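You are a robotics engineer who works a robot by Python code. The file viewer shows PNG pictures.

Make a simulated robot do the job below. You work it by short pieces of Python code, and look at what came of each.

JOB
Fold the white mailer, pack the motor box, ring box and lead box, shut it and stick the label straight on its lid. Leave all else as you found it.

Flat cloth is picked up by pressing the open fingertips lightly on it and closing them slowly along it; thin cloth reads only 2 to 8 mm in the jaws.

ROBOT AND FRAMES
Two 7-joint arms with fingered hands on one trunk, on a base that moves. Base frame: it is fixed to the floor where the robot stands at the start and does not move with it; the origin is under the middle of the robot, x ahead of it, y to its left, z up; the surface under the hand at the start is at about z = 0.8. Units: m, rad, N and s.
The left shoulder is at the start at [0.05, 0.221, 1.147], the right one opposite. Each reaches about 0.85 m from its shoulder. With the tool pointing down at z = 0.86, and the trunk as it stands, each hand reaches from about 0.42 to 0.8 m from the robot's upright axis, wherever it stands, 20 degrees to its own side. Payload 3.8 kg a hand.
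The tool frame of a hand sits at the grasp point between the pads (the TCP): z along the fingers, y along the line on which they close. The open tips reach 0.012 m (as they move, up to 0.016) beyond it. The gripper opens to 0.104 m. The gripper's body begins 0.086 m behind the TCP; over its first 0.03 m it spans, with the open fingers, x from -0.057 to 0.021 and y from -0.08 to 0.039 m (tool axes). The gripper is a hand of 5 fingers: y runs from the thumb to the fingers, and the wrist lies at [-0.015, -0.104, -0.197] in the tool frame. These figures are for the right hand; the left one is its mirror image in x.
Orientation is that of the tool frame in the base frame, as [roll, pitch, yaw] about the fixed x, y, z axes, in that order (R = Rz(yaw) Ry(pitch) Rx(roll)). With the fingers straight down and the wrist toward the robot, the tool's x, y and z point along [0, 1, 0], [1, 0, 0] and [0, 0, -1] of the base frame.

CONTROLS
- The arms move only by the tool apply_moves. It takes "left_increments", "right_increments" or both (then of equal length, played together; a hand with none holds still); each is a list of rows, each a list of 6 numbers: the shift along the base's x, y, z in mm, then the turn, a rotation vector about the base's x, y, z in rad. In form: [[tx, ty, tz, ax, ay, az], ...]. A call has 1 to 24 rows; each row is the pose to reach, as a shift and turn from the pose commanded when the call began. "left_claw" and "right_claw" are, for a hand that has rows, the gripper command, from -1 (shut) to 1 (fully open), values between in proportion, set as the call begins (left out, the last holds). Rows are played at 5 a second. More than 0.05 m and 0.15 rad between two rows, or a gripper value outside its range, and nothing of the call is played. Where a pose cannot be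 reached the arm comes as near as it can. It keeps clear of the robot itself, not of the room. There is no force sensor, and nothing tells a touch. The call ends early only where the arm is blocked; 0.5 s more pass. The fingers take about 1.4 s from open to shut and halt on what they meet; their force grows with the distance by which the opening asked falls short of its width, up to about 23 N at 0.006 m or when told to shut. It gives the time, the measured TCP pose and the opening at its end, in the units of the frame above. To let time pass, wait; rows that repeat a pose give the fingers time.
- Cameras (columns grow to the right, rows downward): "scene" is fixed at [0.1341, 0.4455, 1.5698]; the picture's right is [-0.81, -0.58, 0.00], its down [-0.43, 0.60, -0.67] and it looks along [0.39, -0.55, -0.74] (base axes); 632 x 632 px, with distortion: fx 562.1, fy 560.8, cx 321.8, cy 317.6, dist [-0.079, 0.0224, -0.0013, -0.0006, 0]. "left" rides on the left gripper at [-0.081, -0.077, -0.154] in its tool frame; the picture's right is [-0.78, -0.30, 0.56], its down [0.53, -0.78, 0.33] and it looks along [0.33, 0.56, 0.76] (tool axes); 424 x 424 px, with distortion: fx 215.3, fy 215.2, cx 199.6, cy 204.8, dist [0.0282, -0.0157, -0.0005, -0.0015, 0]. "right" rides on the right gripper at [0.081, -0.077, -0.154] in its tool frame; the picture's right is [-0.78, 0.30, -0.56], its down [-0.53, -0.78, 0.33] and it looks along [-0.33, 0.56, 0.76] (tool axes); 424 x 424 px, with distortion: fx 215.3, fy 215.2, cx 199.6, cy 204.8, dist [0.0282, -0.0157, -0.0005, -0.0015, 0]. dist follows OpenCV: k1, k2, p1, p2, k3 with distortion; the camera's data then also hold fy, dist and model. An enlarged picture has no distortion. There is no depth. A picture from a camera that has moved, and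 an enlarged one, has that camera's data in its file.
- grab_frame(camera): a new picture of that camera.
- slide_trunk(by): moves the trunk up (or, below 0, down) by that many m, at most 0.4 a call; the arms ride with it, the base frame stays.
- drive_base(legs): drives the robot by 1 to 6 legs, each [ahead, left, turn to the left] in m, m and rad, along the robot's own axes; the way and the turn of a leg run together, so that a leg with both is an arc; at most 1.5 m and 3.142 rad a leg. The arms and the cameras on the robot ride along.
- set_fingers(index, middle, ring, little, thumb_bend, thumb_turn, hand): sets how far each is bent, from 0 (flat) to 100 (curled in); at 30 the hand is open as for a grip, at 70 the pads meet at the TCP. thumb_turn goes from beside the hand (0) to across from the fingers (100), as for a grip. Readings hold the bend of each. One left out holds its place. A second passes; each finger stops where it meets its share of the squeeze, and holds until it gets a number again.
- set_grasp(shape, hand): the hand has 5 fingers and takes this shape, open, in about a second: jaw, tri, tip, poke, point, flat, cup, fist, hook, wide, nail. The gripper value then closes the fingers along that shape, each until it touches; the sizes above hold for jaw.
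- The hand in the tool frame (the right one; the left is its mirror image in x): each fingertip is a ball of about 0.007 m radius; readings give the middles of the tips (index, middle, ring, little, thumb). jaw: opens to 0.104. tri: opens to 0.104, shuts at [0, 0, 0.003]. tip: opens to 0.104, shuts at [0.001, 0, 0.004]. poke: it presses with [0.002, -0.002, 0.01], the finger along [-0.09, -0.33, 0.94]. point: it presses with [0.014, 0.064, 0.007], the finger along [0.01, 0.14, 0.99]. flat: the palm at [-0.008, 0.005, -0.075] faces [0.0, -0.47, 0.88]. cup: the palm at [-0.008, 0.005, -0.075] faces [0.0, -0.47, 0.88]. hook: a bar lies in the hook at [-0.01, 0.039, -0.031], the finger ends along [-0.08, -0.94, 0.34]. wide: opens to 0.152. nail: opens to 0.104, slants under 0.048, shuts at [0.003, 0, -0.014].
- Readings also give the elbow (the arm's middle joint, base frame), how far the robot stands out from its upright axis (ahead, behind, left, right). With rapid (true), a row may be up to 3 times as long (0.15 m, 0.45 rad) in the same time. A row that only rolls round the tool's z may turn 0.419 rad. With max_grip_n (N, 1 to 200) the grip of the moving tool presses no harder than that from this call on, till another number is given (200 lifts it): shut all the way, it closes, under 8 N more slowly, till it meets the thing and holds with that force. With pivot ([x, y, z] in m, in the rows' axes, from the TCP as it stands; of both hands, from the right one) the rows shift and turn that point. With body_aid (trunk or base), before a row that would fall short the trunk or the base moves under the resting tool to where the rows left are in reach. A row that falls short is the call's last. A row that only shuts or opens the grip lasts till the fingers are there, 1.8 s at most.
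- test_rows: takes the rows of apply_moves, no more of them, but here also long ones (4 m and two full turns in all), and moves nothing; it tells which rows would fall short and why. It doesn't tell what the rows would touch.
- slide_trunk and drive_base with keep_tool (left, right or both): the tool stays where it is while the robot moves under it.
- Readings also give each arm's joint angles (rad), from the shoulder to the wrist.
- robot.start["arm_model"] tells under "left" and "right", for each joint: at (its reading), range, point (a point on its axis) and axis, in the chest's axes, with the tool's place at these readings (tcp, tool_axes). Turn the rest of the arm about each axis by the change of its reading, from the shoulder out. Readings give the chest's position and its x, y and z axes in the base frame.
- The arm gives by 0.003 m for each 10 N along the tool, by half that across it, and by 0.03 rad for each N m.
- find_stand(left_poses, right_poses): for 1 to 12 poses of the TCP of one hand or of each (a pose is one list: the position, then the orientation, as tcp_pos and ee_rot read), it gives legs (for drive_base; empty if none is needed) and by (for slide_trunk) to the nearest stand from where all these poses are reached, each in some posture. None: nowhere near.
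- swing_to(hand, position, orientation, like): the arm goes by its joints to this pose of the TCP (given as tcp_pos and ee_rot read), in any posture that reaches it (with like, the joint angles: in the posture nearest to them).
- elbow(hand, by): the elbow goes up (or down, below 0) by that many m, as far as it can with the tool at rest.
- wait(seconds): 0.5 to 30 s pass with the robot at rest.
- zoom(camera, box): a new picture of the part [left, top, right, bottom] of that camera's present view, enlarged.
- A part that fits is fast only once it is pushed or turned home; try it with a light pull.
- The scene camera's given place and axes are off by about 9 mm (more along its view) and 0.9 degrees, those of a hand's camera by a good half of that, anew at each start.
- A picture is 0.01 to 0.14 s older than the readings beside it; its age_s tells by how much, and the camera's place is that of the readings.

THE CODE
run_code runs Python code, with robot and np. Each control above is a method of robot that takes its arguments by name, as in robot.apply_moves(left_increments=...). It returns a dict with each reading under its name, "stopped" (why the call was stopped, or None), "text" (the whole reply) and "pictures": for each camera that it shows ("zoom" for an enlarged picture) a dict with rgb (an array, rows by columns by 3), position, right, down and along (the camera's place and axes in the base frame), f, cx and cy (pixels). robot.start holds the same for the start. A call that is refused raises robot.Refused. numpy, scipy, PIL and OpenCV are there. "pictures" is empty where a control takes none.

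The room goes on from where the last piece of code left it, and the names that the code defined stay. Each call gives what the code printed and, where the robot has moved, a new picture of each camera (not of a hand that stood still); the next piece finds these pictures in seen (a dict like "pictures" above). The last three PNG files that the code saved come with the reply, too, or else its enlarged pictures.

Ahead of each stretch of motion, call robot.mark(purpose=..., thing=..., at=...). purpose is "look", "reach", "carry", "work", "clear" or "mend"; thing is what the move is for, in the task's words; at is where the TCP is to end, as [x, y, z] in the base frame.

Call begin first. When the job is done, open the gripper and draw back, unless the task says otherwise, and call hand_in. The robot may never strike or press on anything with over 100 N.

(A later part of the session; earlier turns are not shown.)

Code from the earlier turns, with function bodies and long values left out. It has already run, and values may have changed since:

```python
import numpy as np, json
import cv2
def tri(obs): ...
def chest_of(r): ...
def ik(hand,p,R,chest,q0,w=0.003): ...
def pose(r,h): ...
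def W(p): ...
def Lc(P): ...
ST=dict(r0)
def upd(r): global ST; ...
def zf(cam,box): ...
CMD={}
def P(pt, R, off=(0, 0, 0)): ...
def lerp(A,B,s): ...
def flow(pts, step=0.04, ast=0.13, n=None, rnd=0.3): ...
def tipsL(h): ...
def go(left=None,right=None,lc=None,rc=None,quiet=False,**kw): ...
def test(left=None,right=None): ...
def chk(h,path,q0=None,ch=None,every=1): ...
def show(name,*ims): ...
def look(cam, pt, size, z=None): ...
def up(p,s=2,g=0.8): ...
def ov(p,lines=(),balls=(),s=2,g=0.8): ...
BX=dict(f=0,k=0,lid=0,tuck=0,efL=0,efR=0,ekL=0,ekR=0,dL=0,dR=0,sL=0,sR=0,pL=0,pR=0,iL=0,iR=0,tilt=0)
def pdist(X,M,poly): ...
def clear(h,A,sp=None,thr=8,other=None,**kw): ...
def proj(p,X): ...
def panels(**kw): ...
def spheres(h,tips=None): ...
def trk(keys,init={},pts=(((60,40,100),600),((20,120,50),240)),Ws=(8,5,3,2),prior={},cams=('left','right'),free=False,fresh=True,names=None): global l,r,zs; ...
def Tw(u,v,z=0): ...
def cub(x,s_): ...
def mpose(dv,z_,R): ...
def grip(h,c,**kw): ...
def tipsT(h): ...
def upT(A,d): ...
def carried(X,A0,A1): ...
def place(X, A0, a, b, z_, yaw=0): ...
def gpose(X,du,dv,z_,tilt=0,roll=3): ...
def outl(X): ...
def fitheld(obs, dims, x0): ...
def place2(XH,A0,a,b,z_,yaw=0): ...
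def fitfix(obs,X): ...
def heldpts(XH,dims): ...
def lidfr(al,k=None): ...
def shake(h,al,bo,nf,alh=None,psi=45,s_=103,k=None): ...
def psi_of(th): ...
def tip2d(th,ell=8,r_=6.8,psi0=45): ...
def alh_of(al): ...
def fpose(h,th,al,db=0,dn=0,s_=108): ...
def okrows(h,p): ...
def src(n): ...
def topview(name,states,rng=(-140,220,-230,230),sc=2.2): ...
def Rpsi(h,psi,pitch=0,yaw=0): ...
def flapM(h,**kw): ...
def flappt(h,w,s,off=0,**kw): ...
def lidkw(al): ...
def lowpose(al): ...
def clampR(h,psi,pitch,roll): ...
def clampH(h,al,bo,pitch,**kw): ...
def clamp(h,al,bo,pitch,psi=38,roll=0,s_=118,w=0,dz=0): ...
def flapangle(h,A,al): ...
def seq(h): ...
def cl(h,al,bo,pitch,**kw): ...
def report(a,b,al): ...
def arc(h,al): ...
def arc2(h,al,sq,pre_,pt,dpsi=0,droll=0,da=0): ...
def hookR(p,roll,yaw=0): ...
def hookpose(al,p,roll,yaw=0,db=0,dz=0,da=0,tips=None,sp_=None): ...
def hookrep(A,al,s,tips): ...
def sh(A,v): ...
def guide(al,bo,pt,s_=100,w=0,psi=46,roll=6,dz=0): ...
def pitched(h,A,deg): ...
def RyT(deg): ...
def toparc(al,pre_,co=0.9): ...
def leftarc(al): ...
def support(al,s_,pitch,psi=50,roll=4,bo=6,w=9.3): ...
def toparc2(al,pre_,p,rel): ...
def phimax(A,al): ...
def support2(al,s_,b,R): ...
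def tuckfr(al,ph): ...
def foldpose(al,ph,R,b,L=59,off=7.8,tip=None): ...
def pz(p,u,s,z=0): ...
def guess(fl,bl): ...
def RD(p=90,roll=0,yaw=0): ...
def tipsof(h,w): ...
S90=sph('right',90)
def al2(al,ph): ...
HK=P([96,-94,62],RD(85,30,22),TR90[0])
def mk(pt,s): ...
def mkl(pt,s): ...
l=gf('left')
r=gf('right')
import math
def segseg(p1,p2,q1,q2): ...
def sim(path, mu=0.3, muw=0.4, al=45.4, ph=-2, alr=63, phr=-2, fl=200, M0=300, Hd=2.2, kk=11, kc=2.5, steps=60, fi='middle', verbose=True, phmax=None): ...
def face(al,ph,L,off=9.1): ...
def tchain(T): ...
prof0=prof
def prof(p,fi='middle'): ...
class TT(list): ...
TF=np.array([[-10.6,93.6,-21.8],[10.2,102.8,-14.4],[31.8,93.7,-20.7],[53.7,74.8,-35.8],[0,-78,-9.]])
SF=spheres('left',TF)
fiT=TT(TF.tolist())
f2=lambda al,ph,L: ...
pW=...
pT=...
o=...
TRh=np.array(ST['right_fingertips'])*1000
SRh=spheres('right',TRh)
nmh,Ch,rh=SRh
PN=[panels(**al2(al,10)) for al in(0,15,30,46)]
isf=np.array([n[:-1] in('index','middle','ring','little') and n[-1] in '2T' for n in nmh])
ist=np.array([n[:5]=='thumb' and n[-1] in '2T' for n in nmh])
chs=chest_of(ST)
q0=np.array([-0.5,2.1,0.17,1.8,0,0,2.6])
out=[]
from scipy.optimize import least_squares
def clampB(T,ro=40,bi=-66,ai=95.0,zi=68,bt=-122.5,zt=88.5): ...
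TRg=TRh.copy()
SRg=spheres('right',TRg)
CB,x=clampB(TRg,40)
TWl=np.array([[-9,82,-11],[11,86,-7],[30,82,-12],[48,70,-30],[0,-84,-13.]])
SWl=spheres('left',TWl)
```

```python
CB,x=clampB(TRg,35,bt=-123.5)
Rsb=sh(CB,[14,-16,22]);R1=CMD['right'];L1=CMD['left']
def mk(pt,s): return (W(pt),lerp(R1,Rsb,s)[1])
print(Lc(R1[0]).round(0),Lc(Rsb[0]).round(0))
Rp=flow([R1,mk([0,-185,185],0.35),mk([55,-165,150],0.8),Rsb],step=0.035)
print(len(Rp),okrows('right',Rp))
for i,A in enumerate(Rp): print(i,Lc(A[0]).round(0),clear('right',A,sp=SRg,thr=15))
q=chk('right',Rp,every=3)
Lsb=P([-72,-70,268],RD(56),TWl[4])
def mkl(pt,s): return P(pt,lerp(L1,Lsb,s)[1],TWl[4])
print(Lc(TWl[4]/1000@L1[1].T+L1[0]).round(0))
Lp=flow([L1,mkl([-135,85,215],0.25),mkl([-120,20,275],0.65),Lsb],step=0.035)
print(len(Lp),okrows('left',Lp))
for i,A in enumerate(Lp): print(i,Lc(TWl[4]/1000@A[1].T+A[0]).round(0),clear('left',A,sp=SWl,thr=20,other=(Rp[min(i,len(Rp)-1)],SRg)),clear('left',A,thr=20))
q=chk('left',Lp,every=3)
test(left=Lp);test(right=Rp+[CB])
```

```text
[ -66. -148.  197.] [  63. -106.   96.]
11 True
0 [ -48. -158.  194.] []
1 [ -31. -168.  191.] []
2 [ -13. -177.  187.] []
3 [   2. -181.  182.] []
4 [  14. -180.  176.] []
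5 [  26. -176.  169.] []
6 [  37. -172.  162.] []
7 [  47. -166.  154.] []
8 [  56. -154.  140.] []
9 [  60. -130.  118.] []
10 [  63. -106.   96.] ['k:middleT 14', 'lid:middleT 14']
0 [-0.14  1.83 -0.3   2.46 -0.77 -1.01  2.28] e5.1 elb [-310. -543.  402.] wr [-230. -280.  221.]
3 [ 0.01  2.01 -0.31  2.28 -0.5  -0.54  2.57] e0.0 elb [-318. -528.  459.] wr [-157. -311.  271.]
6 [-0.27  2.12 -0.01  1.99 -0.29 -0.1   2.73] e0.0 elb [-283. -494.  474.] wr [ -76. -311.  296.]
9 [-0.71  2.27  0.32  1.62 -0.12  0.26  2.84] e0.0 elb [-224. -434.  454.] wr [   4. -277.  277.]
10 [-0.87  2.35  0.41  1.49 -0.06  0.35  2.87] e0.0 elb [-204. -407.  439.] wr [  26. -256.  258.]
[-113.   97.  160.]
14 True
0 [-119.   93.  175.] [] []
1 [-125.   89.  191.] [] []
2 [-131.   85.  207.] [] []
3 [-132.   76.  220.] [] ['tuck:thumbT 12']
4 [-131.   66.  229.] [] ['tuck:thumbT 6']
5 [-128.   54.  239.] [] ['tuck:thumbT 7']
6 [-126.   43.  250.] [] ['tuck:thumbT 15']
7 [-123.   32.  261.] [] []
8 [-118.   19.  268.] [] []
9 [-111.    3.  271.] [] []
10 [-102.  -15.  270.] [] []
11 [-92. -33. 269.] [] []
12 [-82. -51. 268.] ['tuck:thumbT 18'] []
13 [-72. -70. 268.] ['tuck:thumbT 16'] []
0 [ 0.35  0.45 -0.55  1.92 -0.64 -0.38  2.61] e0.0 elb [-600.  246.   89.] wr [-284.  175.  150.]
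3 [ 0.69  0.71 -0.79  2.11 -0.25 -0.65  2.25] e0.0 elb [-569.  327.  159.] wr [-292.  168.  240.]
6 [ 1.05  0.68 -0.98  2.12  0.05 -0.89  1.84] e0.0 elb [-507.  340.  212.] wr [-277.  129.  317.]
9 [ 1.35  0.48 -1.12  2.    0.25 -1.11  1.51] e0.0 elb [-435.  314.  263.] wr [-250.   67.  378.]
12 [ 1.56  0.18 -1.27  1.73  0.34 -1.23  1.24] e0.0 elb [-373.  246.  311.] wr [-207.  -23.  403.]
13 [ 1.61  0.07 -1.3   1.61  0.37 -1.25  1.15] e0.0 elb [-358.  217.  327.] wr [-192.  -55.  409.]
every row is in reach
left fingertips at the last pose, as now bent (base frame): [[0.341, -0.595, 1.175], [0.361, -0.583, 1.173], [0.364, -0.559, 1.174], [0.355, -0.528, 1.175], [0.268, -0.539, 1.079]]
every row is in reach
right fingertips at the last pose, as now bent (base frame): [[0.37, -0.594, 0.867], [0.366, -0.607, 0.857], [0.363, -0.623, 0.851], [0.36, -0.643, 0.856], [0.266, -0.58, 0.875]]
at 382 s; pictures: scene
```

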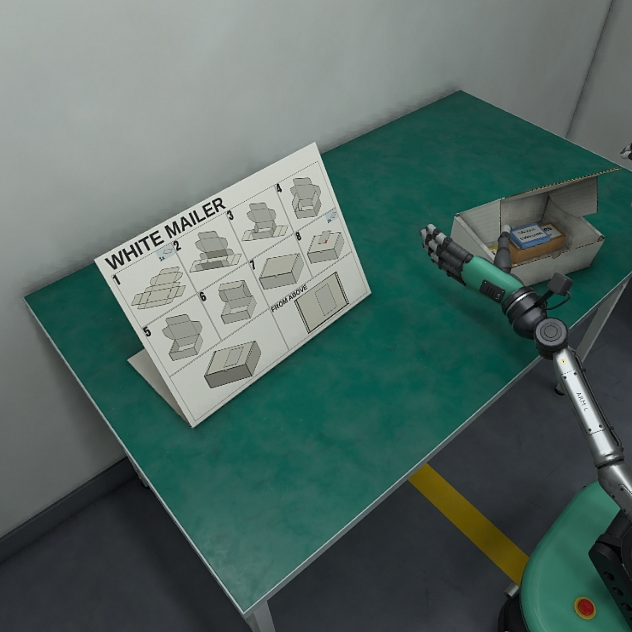

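```python
Lp=flow([L1,mkl([-148,92,218],0.25),mkl([-125,20,278],0.65),Lsb],step=0.035)
Rp=flow([R1,mk([0,-185,185],0.35),mk([55,-165,150],0.8),Rsb],step=0.03)
print(len(Lp),len(Rp),okrows('left',Lp),okrows('right',Rp))
robot.mark(purpose='reach',thing='mailer lid and tuck',at=Lsb[0].tolist())
upd(robot.set_fingers(hand='right',thumb_bend=0,middle=39,ring=44))
go(left=Lp,right=Rp,lc=1.0)
for h in('left','right'): print(np.round(np.array(ST[h+'_fingertips'])*1000,1).tolist(),tipsL(h).round(0).tolist())
res=trk(['lid','tuck'],pts=(((0,20,110),480),),Ws=(6,4,3,2))
```

```text
14 11 True True
TEXT ["left joints allow a turn about the tool's z of: [2.269, -1.222]", "right joints allow a turn about the tool's z of: [0.175, -0.873]"]
left tcp [  5.2 -70.1 305.7] err [ 0.3 -0.1  1.5] rot [ 4. -1. -1.] w 0.1516 bend [14.0, 16.0, 13.0, 2.0, 0.0, 100.0] q [1.641, 0.084, -1.325, 1.607, 0.391, -1.239, 1.169]
right tcp [  63.4 -105.2   95.1] err [-0.1  1.3 -0.5] rot [-4. -2. -9.] w 0.1145 bend [36.0, 39.0, 44.0, 36.0, 2.0, 98.0] q [-0.84, 2.388, 0.36, 1.503, 0.058, 0.328, 2.794]
[[-5.5, 83.0, -13.6], [10.9, 83.0, -13.3], [28.6, 83.2, -17.2], [44.6, 74.5, -34.6], [0.1, -84.3, -15.3]] [[66.0, -76.0, 363.0], [67.0, -59.0, 363.0], [65.0, -42.0, 367.0], [48.0, -26.0, 376.0], [-73.0, -70.0, 271.0]]
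[[5.3, 51.6, 3.9], [-10.9, 47.1, 4.0], [-27.8, 41.4, 0.1], [-42.5, 51.6, -16.3], [-2.7, -76.3, -7.1]] [[109.0, -81.0, 90.0], [109.0, -95.0, 81.0], [108.0, -113.0, 75.0], [126.0, -129.0, 79.0], [-5.0, -137.0, 107.0]]
{'da': -0.1, 'db': -0.2, 'dz': 0.0, 'rx': 0.0, 'ry': 0.0, 'rz': 0.2, 'lid': 50.3, 'tuck': 0.8} off [-1.5  1.5  1.3 -0.8  2.   1.2] n 187 med 0.31 inl 1.00
at 386 s; pictures: scene, right, left, a.png, b.png
```

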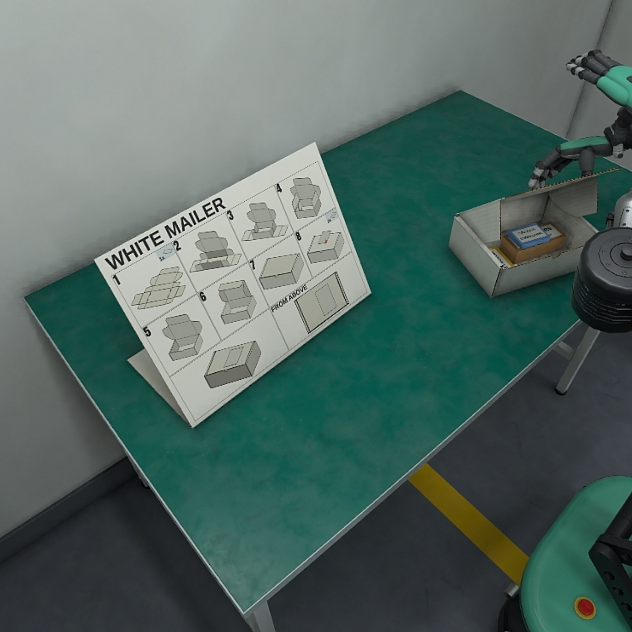

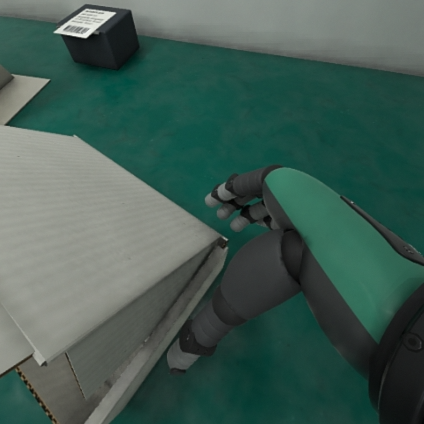

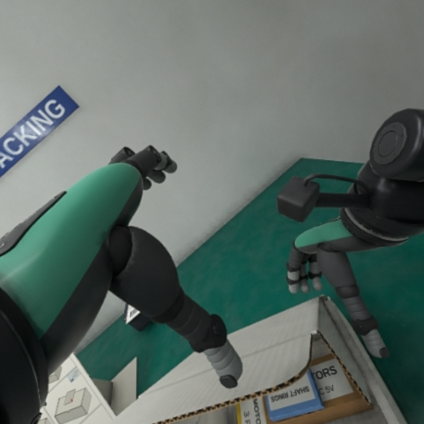

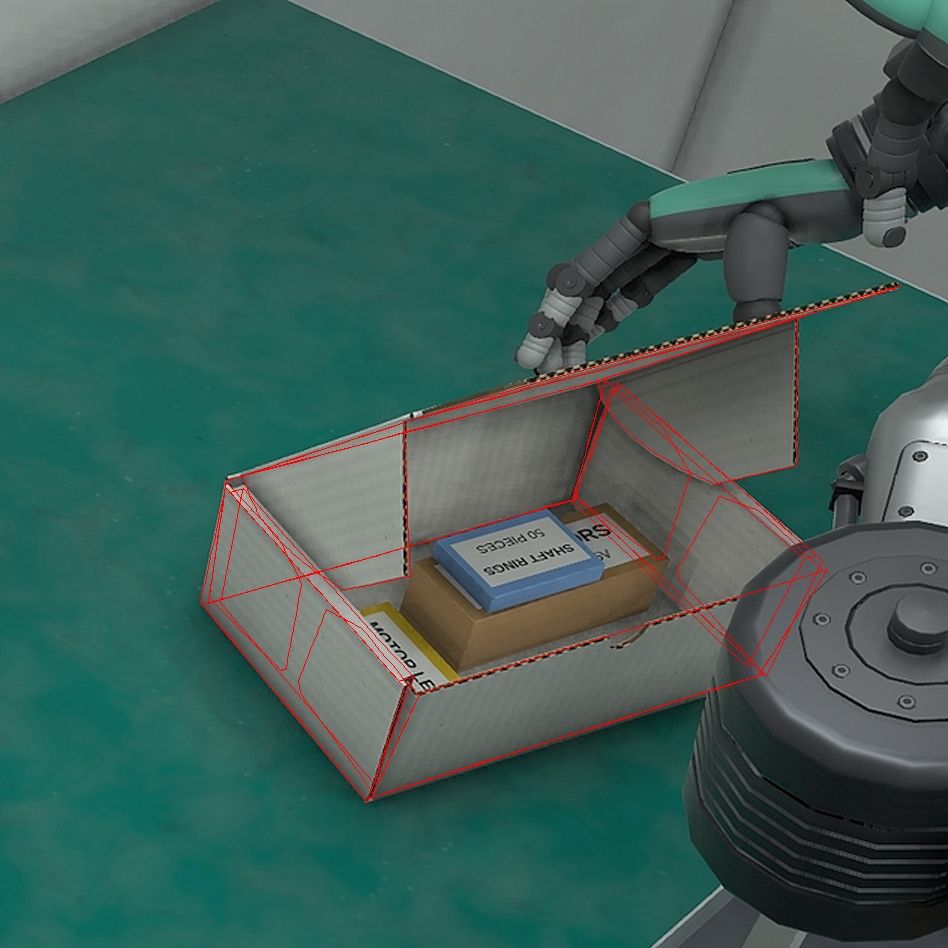

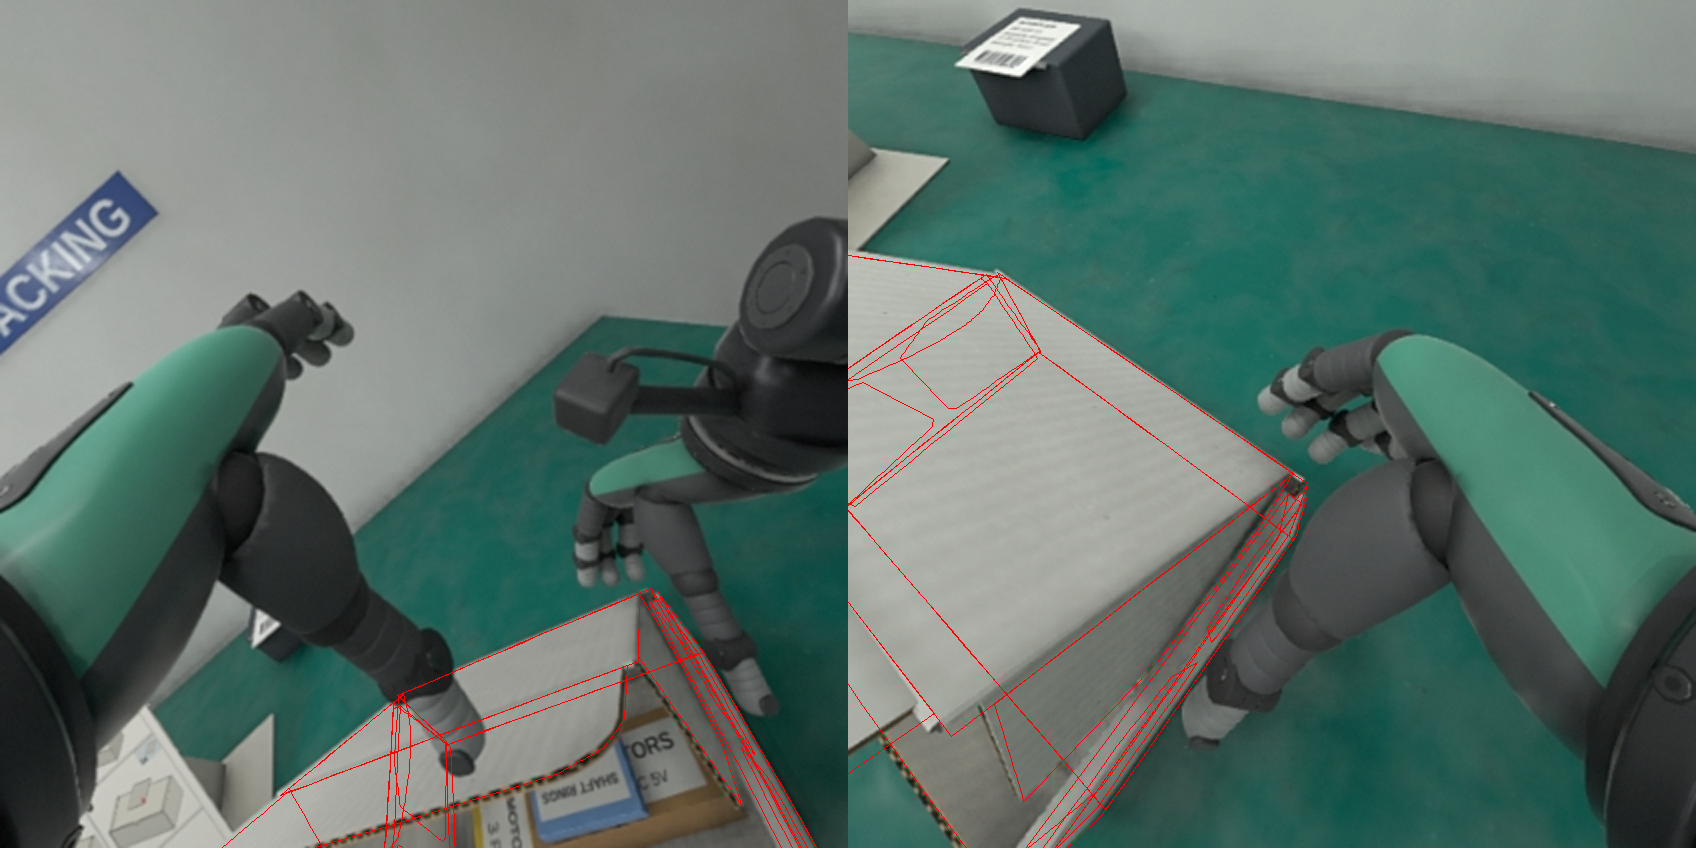

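```python
ud=proj(r,Tw(590,270,90))[0];ZD2=zf('right',[ud[0]-55,max(0,ud[1]-40),ud[0]+55,max(0,ud[1]-40)+110])
BX['tuck']=0;BX['lid']=50.2
TWl=np.array(ST['left_fingertips'])*1000;SWl=spheres('left',TWl);TRg=np.array(ST['right_fingertips'])*1000;SRg=spheres('right',TRg)
CB,x=clampB(TRg,35,bt=-123.3,ai=94.5,zt=88.3);print(x,Lc(TRg/1000@CB[1].T+CB[0]).round(1).tolist(),clear('right',CB,sp=SRg,thr=5))
fiT=TT(TWl.tolist())
for p in(55,60,65,70): print(p,np.round(prof(p,fiT),0).tolist())
pW=[(*f2(45.3,0,65),57),(*f2(38,12,61),60),(*f2(28,15,59),63),(*f2(18,16,58),66),(*f2(9,17,60),68),(*f2(2.5,20,65),69),(*f2(3,32,67),69)]
pT=[(-133,57,68),(-137,50,67),(-135,43,66),(-128,39,65),(-119,41,64),(-110,49,63),(-104,61,62),(-100,77,61),(-94,89,60),(-84,92,58),(-74,92,56),(-66,92,54)]
o,Fm=sim(pW+pT,mu=0.4,muw=0.4,steps=40,fi=fiT);print(Fm)
for (x_,z_,p_),(al,ph,E,f) in zip((pW+pT)[1:],o):
    A=P([x_,-72,z_],RD(p_),TWl[4]);print(round(x_),round(z_),p_,[c for c in clear('left',A,sp=SWl,thr=22,other=(CB,SRg),**al2(al,ph)) if 'thumb' not in c or c[:2] in('f:','HA')])
nm,C,rr=SRg;A=pose(ST,'right');X=Lc(C/1000@A[1].T+A[0])
im=ov(l,[],[])
for c_,r_ in zip(X,rr):
    u=(proj(l,W(c_))[0]+.5)*2-.5;rad=r_/1000*l['f']*2/np.linalg.norm(W(c_)-l['position'])
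    if abs(u).max()<3000: cv2.circle(im,tuple(u.round().astype(int).tolist()),int(rad),(255,255,0),1)
show('a',im);show('b',up(ZD2,2))
```

```text
[98.775 15.934] [[94.5, -66.0, 68.0], [93.9, -80.3, 59.2], [93.6, -97.6, 53.4], [111.4, -113.8, 56.9], [-18.8, -123.3, 88.3]] ['k:indexT 0', 'lid:index2 3', 'dR:thumbT 1', 'sR:thumbT 1', 'pR:thumbT -1', 'iR:thumbT 3']
55 [[0.0, 0.0, 8.0], [-12.0, 20.0, 10.0], [-13.0, 53.0, 12.0], [-0.0, 101.0, 17.0]]
60 [[0.0, 0.0, 8.0], [-11.0, 21.0, 10.0], [-8.0, 54.0, 12.0], [8.0, 100.0, 17.0]]
65 [[0.0, 0.0, 8.0], [-9.0, 22.0, 10.0], [-4.0, 55.0, 12.0], [17.0, 99.0, 17.0]]
70 [[0.0, 0.0, 8.0], [-7.0, 23.0, 10.0], [1.0, 55.0, 12.0], [26.0, 97.0, 17.0]]
tip( -87, 210,60) al  38.8 ph  13.6 E(-101, 207) F( -1.9, -2.3) at dz  -8 wall  0.0 tipM 0.41 rest -2
tip(-106, 174,63) al  28.8 ph  16.5 E(-121, 169) F( -1.8, -3.0) at dz  -8 wall  0.0 tipM 0.38 rest -2
tip(-119, 139,66) al  18.6 ph  16.7 E(-134, 130) F( -1.5, -3.4) at dz  -9 wall  0.0 tipM 0.33 rest -2
tip(-128, 104,68) al   9.3 ph  16.7 E(-139,  94) F( -0.9, -3.6) at dz  -9 wall  0.0 tipM 0.26 rest -2
tip(-134,  75,69) al   2.7 ph  18.7 E(-139,  66) F( -0.6, -5.8) at dz  -8 wall  3.9 tipM 0.34 rest -2
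tip(-132,  63,69) al   3.6 ph  30.0 E(-134,  56) F(  0.9,-11.9) at dz  -5 wall 18.0 tipM 0.54 rest 1
tip(-133,  57,68) al   4.2 ph  35.3 E(-131,  52) F(  2.1,-12.7) at dz  -4 wall 23.0 tipM 0.53 rest 5
tip(-137,  50,67) al   5.6 ph  37.3 E(-130,  55) F(  5.4, -0.2) at dz   5 wall  0.0 tipM 0.00 rest 8
tip(-135,  43,66) al   6.1 ph  30.9 E(-134,  64) F(  4.8, -2.9) at dz  21 wall  0.0 tipM -0.00 rest 8
tip(-128,  39,65) al   7.0 ph  38.0 E(-130,  60) F( 12.4,  0.7) at dz  21 wall  0.0 tipM 0.09 rest 8
tip(-119,  41,64) al  11.4 ph  52.0 E(-121,  61) F( 11.4,  1.3) at dz  20 wall  0.0 tipM 0.06 rest 18
tip(-110,  49,63) al  16.6 ph  63.8 E(-112,  69) F( 10.2,  1.4) at dz  20 wall  0.0 tipM -0.03 rest 28
tip(-104,  61,62) al  21.9 ph  70.7 E(-106,  82) F(  8.7,  0.8) at dz  21 wall  0.0 tipM -0.15 rest 33
tip(-100,  77,61) al  27.6 ph  73.3 E(-102,  98) F(  8.3,  1.0) at dz  21 wall  0.0 tipM -0.27 rest 35
tip( -94,  89,60) al  32.3 ph  77.0 E( -97, 110) F(  8.8,  0.9) at dz  21 wall  0.0 tipM -0.39 rest 38
tip( -84,  92,58) al  35.4 ph  85.0 E( -88, 113) F(  8.8,  1.5) at dz  21 wall  0.0 tipM -0.39 rest 45
tip( -74,  92,56) al  37.5 ph  93.1 E( -78, 113) F(  8.0, -3.1) at dz  21 wall  0.0 tipM -0.51 rest 51
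tip( -66,  92,54) al  38.9 ph  99.1 E( -71, 113) F(  8.2,  1.8) at dz  21 wall  0.0 tipM -0.33 rest 56
13.498134733837533
-87 210 60 []
-106 174 63 ['HAND index0-cam 24']
-119 139 66 ['HAND index0-cam 34']
-128 104 68 []
-134 75 69 []
-132 63 69 []
-133 57 68 []
-137 50 67 ['lid:middleT 19']
-135 43 66 ['lid:middleT 14']
-128 39 65 ['lid:middleT 13']
-119 41 64 ['lid:middleT 14']
-110 49 63 ['f:thumbT 16', 'lid:palm 18']
-104 61 62 ['f:thumbT 9', 'lid:palm 17']
-100 77 61 ['f:thumbT 3', 'lid:palm 21', 'HAND indexT-palm 37']
-94 89 60 ['f:thumbT 3']
-84 92 58 ['f:thumbT 4', 'lid:palm 20']
-74 92 56 ['f:thumbT 8', 'lid:palm 16']
-66 92 54 ['f:thumbT 15', 'lid:palm 14']
at 386 s; pictures: a.png, b.png
```

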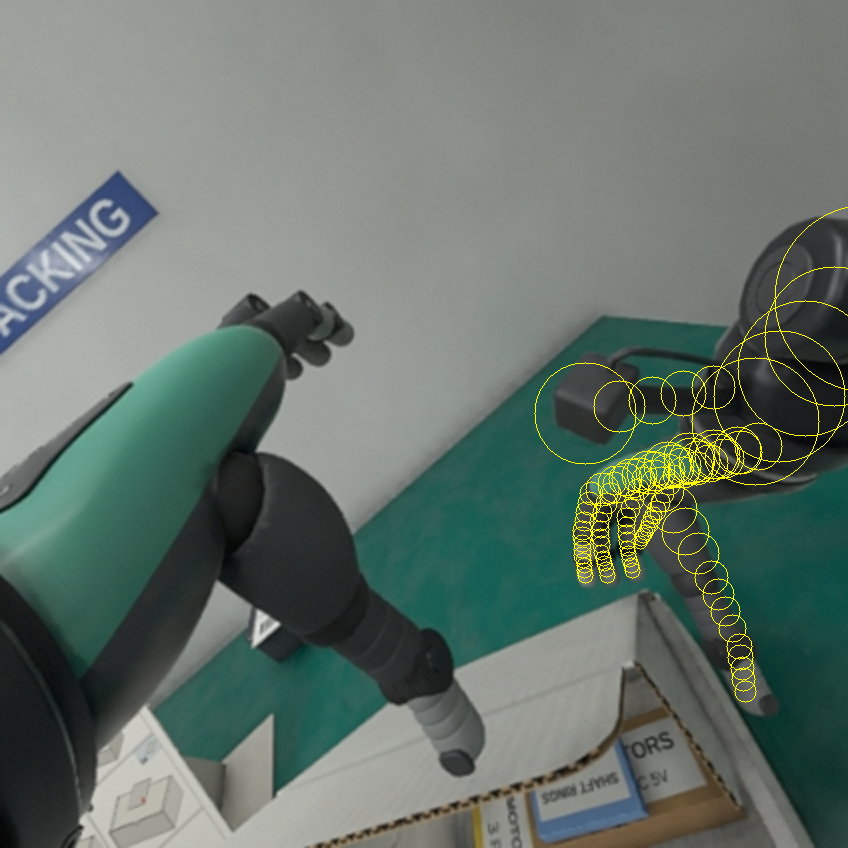

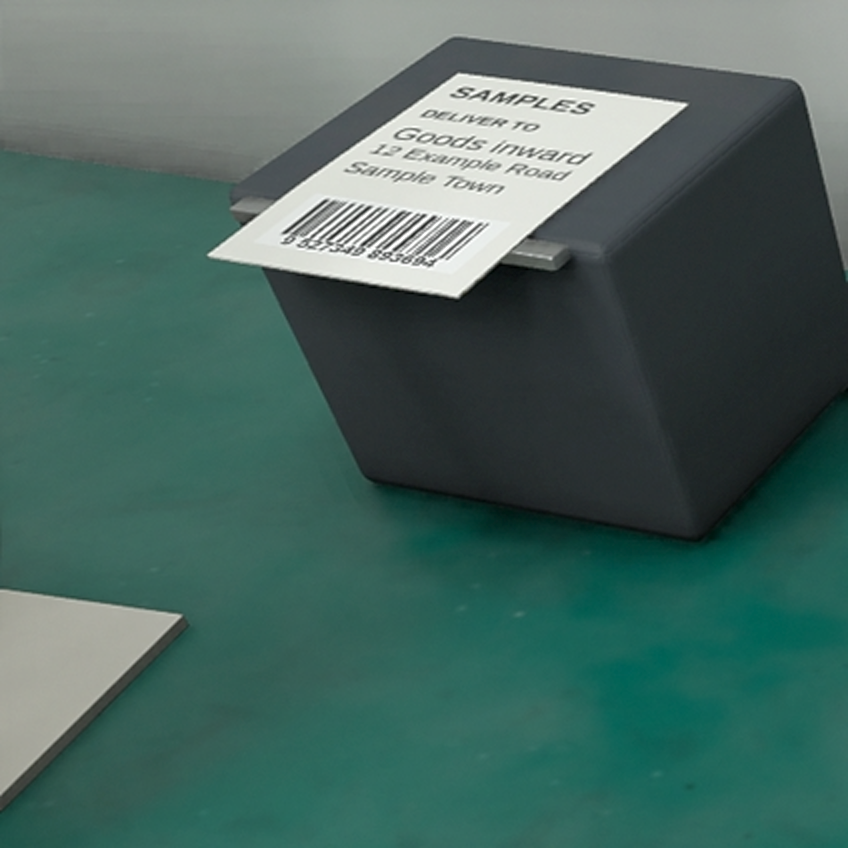

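```python
def sph_on(p,h,sp,s=2,only='thumb'):
    nm,C,rr=sp;A=pose(ST,h);X=C/1000@A[1].T+A[0];im=up(p,s,0.8)
    for n_,c_,r_ in zip(nm,X,rr):
        if not n_.startswith(only): continue
        u=(proj(p,c_)[0]+.5)*s-.5;rad=r_/1000*p['f']*s/np.linalg.norm(c_-p['position'])
        if abs(u).max()<3000: cv2.circle(im,tuple(u.round().astype(int).tolist()),int(rad),(255,0,0) if n_[-1]=='T' else (255,255,0),1)
    return im
z1=look('left',tipsL('right')[4]+[8,0,15],130);z2=look('right',tipsL('right')[4]+[8,0,15],110);z3=look('left',tipsL('left')[4]+[0,0,25],110);z4=look('scene',tipsL('left')[4]+[0,0,25],160)
show('a',sph_on(z1,'right',SRg),sph_on(z2,'right',SRg));show('b',sph_on(z3,'left',SWl),sph_on(z4,'left',SWl,s=2*424/632)[:848,:848])
```

```text
at 386 s; pictures: a.png, b.png
```

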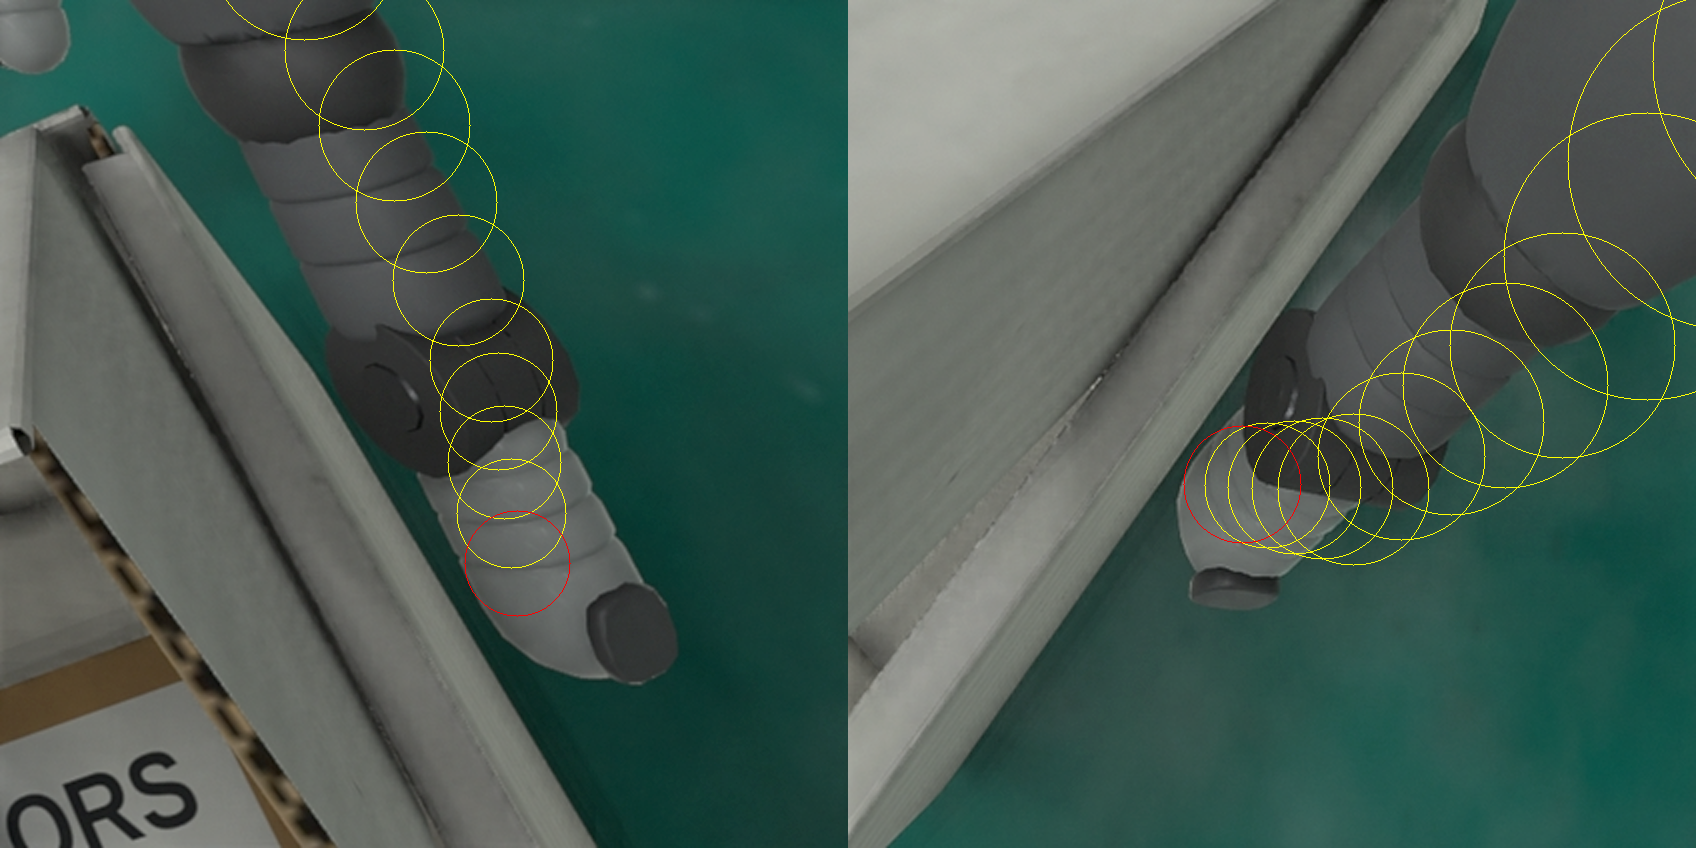

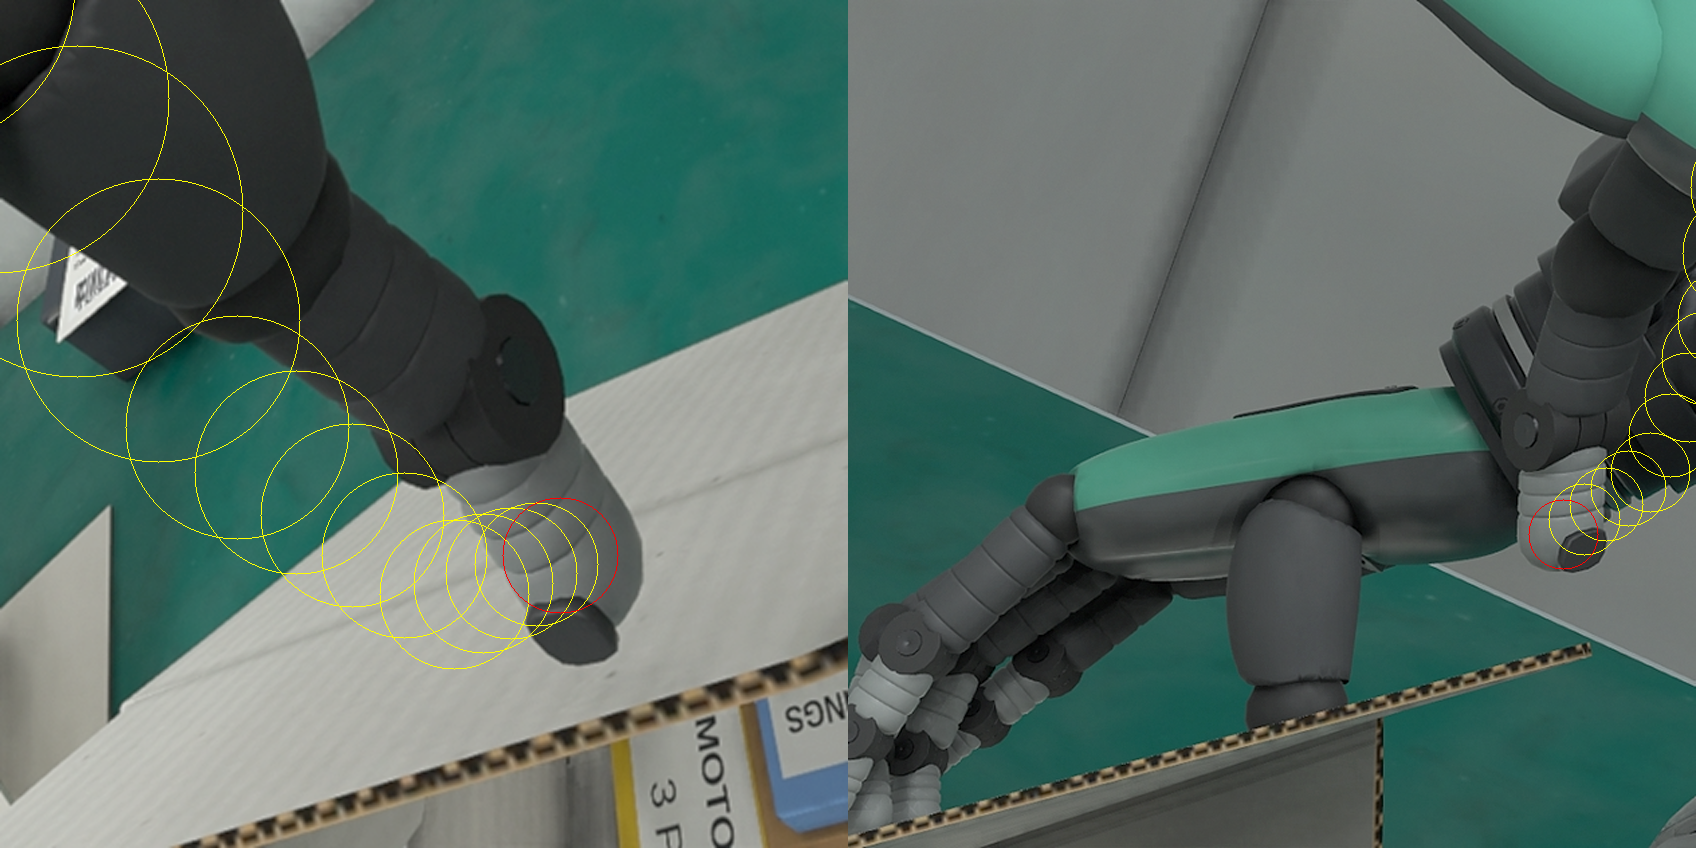

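```python
def tl(h,obs):
    X,e=tri(obs);t,R=pose(ST,h);return ((X-t)@R*1000).round(1),np.round(np.array(e)*1000,1)
s4=2*424/632
for n,a_,b_ in(('nail',(633,633),(387,588)),('IP',(452,380),(497,420)),('MCP',(292,75),(682,225))):
    print('R',n,tl('right',[(z1,np.array(a_)/2-.25),(z2,np.array(b_)/2-.25)]))
for n,a_,b_ in(('nail',(573,630),(734,550)),('IP',(468,392),(702,425)),('MCP',(265,265),(757,262))):
    print('L',n,tl('left',[(z3,np.array(a_)/2-.25),(z4,np.array(b_)/s4-.2)]))
print(TRg[4],TWl[4])
```

```text
R nail (array([ -6.5, -85.9,  -6.3]), array([0.2, 0.2]))
R IP (array([ -3.1, -67.3, -23.3]), array([0.2, 0.2]))
R MCP (array([ -0.9, -46.6, -49.8]), array([0.4, 0.4]))
L nail (array([ -0.1, -90. , -18.2]), array([0.8, 0.8]))
L IP (array([  1.2, -64.8, -23. ]), array([1.1, 1.1]))
L MCP (array([  4.7, -45.9, -51. ]), array([3.1, 3.1]))
[ -2.7 -76.3  -7.1] [  0.1 -84.3 -15.3]
at 386 s; pictures: none, as the robot has not moved
```

```python
def withthumb(sp,J,R_=(19,13,10.5,8.5)):
    nm,C,rr=sp;keep=[i for i,n in enumerate(nm) if not n.startswith('thumb')];N=[nm[i] for i in keep];X=list(C[keep]);r2=list(rr[keep]);J=np.array(J,float)
    for k in range(3):
        for s_ in np.linspace(0,1,5)[:-1]: N.append('thumb%d'%k);X.append(J[k]*(1-s_)+J[k+1]*s_);r2.append(R_[k]*(1-s_)+R_[k+1]*s_+(2 if k==0 and s_>0 else 0))
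    N.append('thumbT');X.append(J[3]);r2.append(R_[3]);return N,np.array(X),np.array(r2)
JL=[[-2,-24,-92],[0,-46,-50],[0,-65,-23],TWl[4]];JR=[[3,-24,-92],[-1,-46.6,-50],[-3,-67.3,-23.3],TRg[4]]
SWl=withthumb(spheres('left',TWl),JL);SRg=withthumb(spheres('right',TRg),JR)
z5=look('scene',tipsL('left')[4]+[0,0,50],240)
show('a',sph_on(l,'left',SWl),sph_on(l,'right',SRg));show('b',sph_on(r,'right',SRg),sph_on(z5,'left',SWl,s=s4)[:848,:848])
print(clear('right',CB,sp=SRg,thr=5))
def prof(p,fi='middle'):
    if isinstance(fi,str): return prof0(p,fi)
    c=np.array(fi,float)[::-1];c=c-c[0];t=math.radians(p);return [(y*math.sin(t)+z*math.cos(t),y*math.cos(t)-z*math.sin(t),r_) for (x,y,z),r_ in zip(c,(8.5,10.5,13,19))]
pW=[(*f2(45.3,0,66),50),(*f2(38,12,63),50),(*f2(28,15,62),52),(*f2(18,16,62),54),(*f2(9,17,65),56),(-140,76,58),(-144,62,60)]
pT=[(-145,50,60),(-143,40,60),(-137,36,58),(-130,36,56),(-121,44,54),(-114,56,53),(-108,72,53),(-101,87,53),(-91,93,54),(-80,93,55)]
for mu in(0.25,0.8):
    o,Fm=sim(pW+pT,mu=mu,muw=0.4,steps=40,fi=JL);print(Fm)
for (x_,z_,p_),(al,ph,E,f) in zip((pW+pT)[1:],o):
    A=P([x_,-72,z_],RD(p_),TWl[4]);print(round(x_),round(z_),p_,[c for c in clear('left',A,sp=SWl,thr=22,other=(CB,SRg),**al2(al,ph)) if 'thumb' not in c or c[:2] in('f:','HA','ta')])
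```

```text
['k:indexT 0', 'lid:index2 3', 'dR:thumbT 1', 'sR:thumbT 1', 'pR:thumbT -1', 'iR:thumbT 3']
tip( -88, 211,50) al  38.7 ph  13.4 E(-101, 207) F( -1.8, -2.2) at dz  -8 wall  0.0 tipM 0.40 rest -2
tip(-109, 175,52) al  28.7 ph  16.2 E(-121, 169) F( -1.5, -3.0) at dz  -8 wall  0.0 tipM 0.34 rest -2
tip(-123, 139,54) al  18.8 ph  17.5 E(-134, 130) F( -0.9, -3.4) at dz  -9 wall  0.0 tipM 0.27 rest -2
tip(-133, 104,56) al   9.8 ph  18.3 E(-139,  94) F( -0.3, -3.5) at dz  -9 wall  0.0 tipM 0.21 rest -2
tip(-140,  76,58) al   3.4 ph  19.5 E(-139,  67) F(  0.1, -3.4) at dz  -8 wall  0.0 tipM 0.19 rest -2
tip(-144,  62,60) al   3.5 ph  25.9 E(-136,  60) F(  4.1, -5.4) at dz  -2 wall  7.3 tipM 0.06 rest -2
tip(-145,  50,60) al   4.2 ph  32.7 E(-133,  55) F(  5.4, -7.0) at dz   5 wall 13.1 tipM 0.13 rest 3
tip(-143,  40,60) al   4.8 ph  39.8 E(-128,  50) F(  5.0,-13.0) at dz  11 wall 25.2 tipM 0.35 rest 9
tip(-137,  36,58) al   5.5 ph  45.6 E(-124,  46) F( 10.5,-12.9) at dz  13 wall 32.8 tipM 0.26 rest 13
tip(-130,  36,56) al   6.7 ph  51.6 E(-120,  45) F( 16.0, -9.6) at dz  14 wall 32.3 tipM 0.33 rest 18
tip(-121,  44,54) al   8.5 ph  57.4 E(-115,  46) F( 15.5, -5.1) at dz   2 wall 24.2 tipM 0.37 rest 23
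tip(-114,  56,53) al   8.5 ph  56.7 E(-116,  47) F( 12.5, -6.6) at dz  -3 wall 18.5 tipM 0.16 rest 23
tip(-108,  72,53) al   7.9 ph  50.9 E(-121,  50) F(  5.7, -3.7) at dz  -5 wall  1.6 tipM -0.10 rest 23
tip(-101,  87,53) al   7.7 ph  41.2 E(-128,  59) F(  3.3, -3.0) at dz  -7 wall  0.0 tipM -0.19 rest 23
tip( -91,  93,54) al   7.0 ph  37.0 E(-131,  61) F(  3.8, -3.9) at dz  -7 wall  0.0 tipM -0.26 rest 23
tip( -80,  93,55) al   4.5 ph  32.0 E(-133,  57) F(  4.6, -5.2) at dz  -6 wall  0.6 tipM -0.36 rest 23
18.6392696903571
tip( -88, 211,50) al  38.8 ph  13.6 E(-101, 207) F( -2.8, -1.7) at dz  -8 wall  0.0 tipM 0.58 rest -2
tip(-109, 175,52) al  28.3 ph  15.0 E(-121, 169) F( -3.0, -2.4) at dz  -9 wall  0.0 tipM 0.58 rest -2
tip(-123, 139,54) al  18.3 ph  15.7 E(-134, 130) F( -2.6, -3.0) at dz  -9 wall  0.0 tipM 0.47 rest -2
tip(-133, 104,56) al   9.1 ph  16.3 E(-139,  94) F( -2.1, -3.4) at dz  -9 wall  0.0 tipM 0.37 rest -2
tip(-140,  76,58) al   2.7 ph  17.3 E(-139,  67) F( -1.7, -3.8) at dz  -8 wall  0.8 tipM 0.34 rest -2
tip(-144,  62,60) al   3.4 ph  25.9 E(-136,  60) F(  1.7, -7.3) at dz  -2 wall 10.5 tipM 0.31 rest -2
tip(-145,  50,60) al   4.0 ph  32.5 E(-133,  54) F(  2.3,-10.0) at dz   4 wall 17.6 tipM 0.40 rest 3
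tip(-143,  40,60) al   4.2 ph  37.8 E(-129,  50) F( -1.7,-19.0) at dz  11 wall 31.4 tipM 0.98 rest 7
tip(-137,  36,58) al   4.8 ph  43.3 E(-126,  46) F(  5.4,-19.1) at dz  13 wall 38.7 tipM 0.53 rest 11
tip(-130,  36,56) al   5.8 ph  48.6 E(-122,  45) F( 15.6,-13.1) at dz  14 wall 39.2 tipM 0.32 rest 16
tip(-121,  44,54) al   9.8 ph  60.5 E(-113,  49) F( 18.8, -1.1) at dz  14 wall 13.8 tipM 0.25 rest 25
tip(-114,  56,53) al  15.9 ph  73.6 E(-102,  59) F( 10.1,  1.1) at dz  13 wall  0.3 tipM -0.01 rest 36
tip(-108,  72,53) al  22.3 ph  80.8 E( -96,  75) F(  9.1,  0.6) at dz  13 wall  0.0 tipM -0.17 rest 41
tip(-101,  87,53) al  28.5 ph  86.8 E( -89,  90) F(  9.1,  0.2) at dz  13 wall  0.0 tipM -0.32 rest 46
tip( -91,  93,54) al  32.3 ph  95.8 E( -78,  96) F(  9.6, -0.0) at dz  14 wall  0.0 tipM -0.40 rest 53
tip( -80,  93,55) al  34.2 ph 106.5 E( -64,  96) F(  9.3, -0.8) at dz  15 wall  0.0 tipM -0.44 rest 62
20.36878181205006
-88 211 50 []
-109 175 52 ['HAND index1-cam 30']
-123 139 54 ['HAND index1-cam 30']
-133 104 56 []
-140 76 58 []
-144 62 60 []
-145 50 60 []
-143 40 60 ['HAND indexT-thumb1 35']
-137 36 58 ['HAND indexT-thumb1 35']
-130 36 56 ['f:thumb1 17', 'HAND indexT-thumb1 36']
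-121 44 54 ['f:thumb1 10', 'HAND indexT-thumb0 37']
-114 56 53 ['f:thumb1 4']
-108 72 53 ['f:thumb2 3']
-101 87 53 ['f:thumbT 6']
-91 93 54 ['f:thumbT 5']
-80 93 55 ['f:thumbT 6']
at 386 s; pictures: a.png, b.png
```

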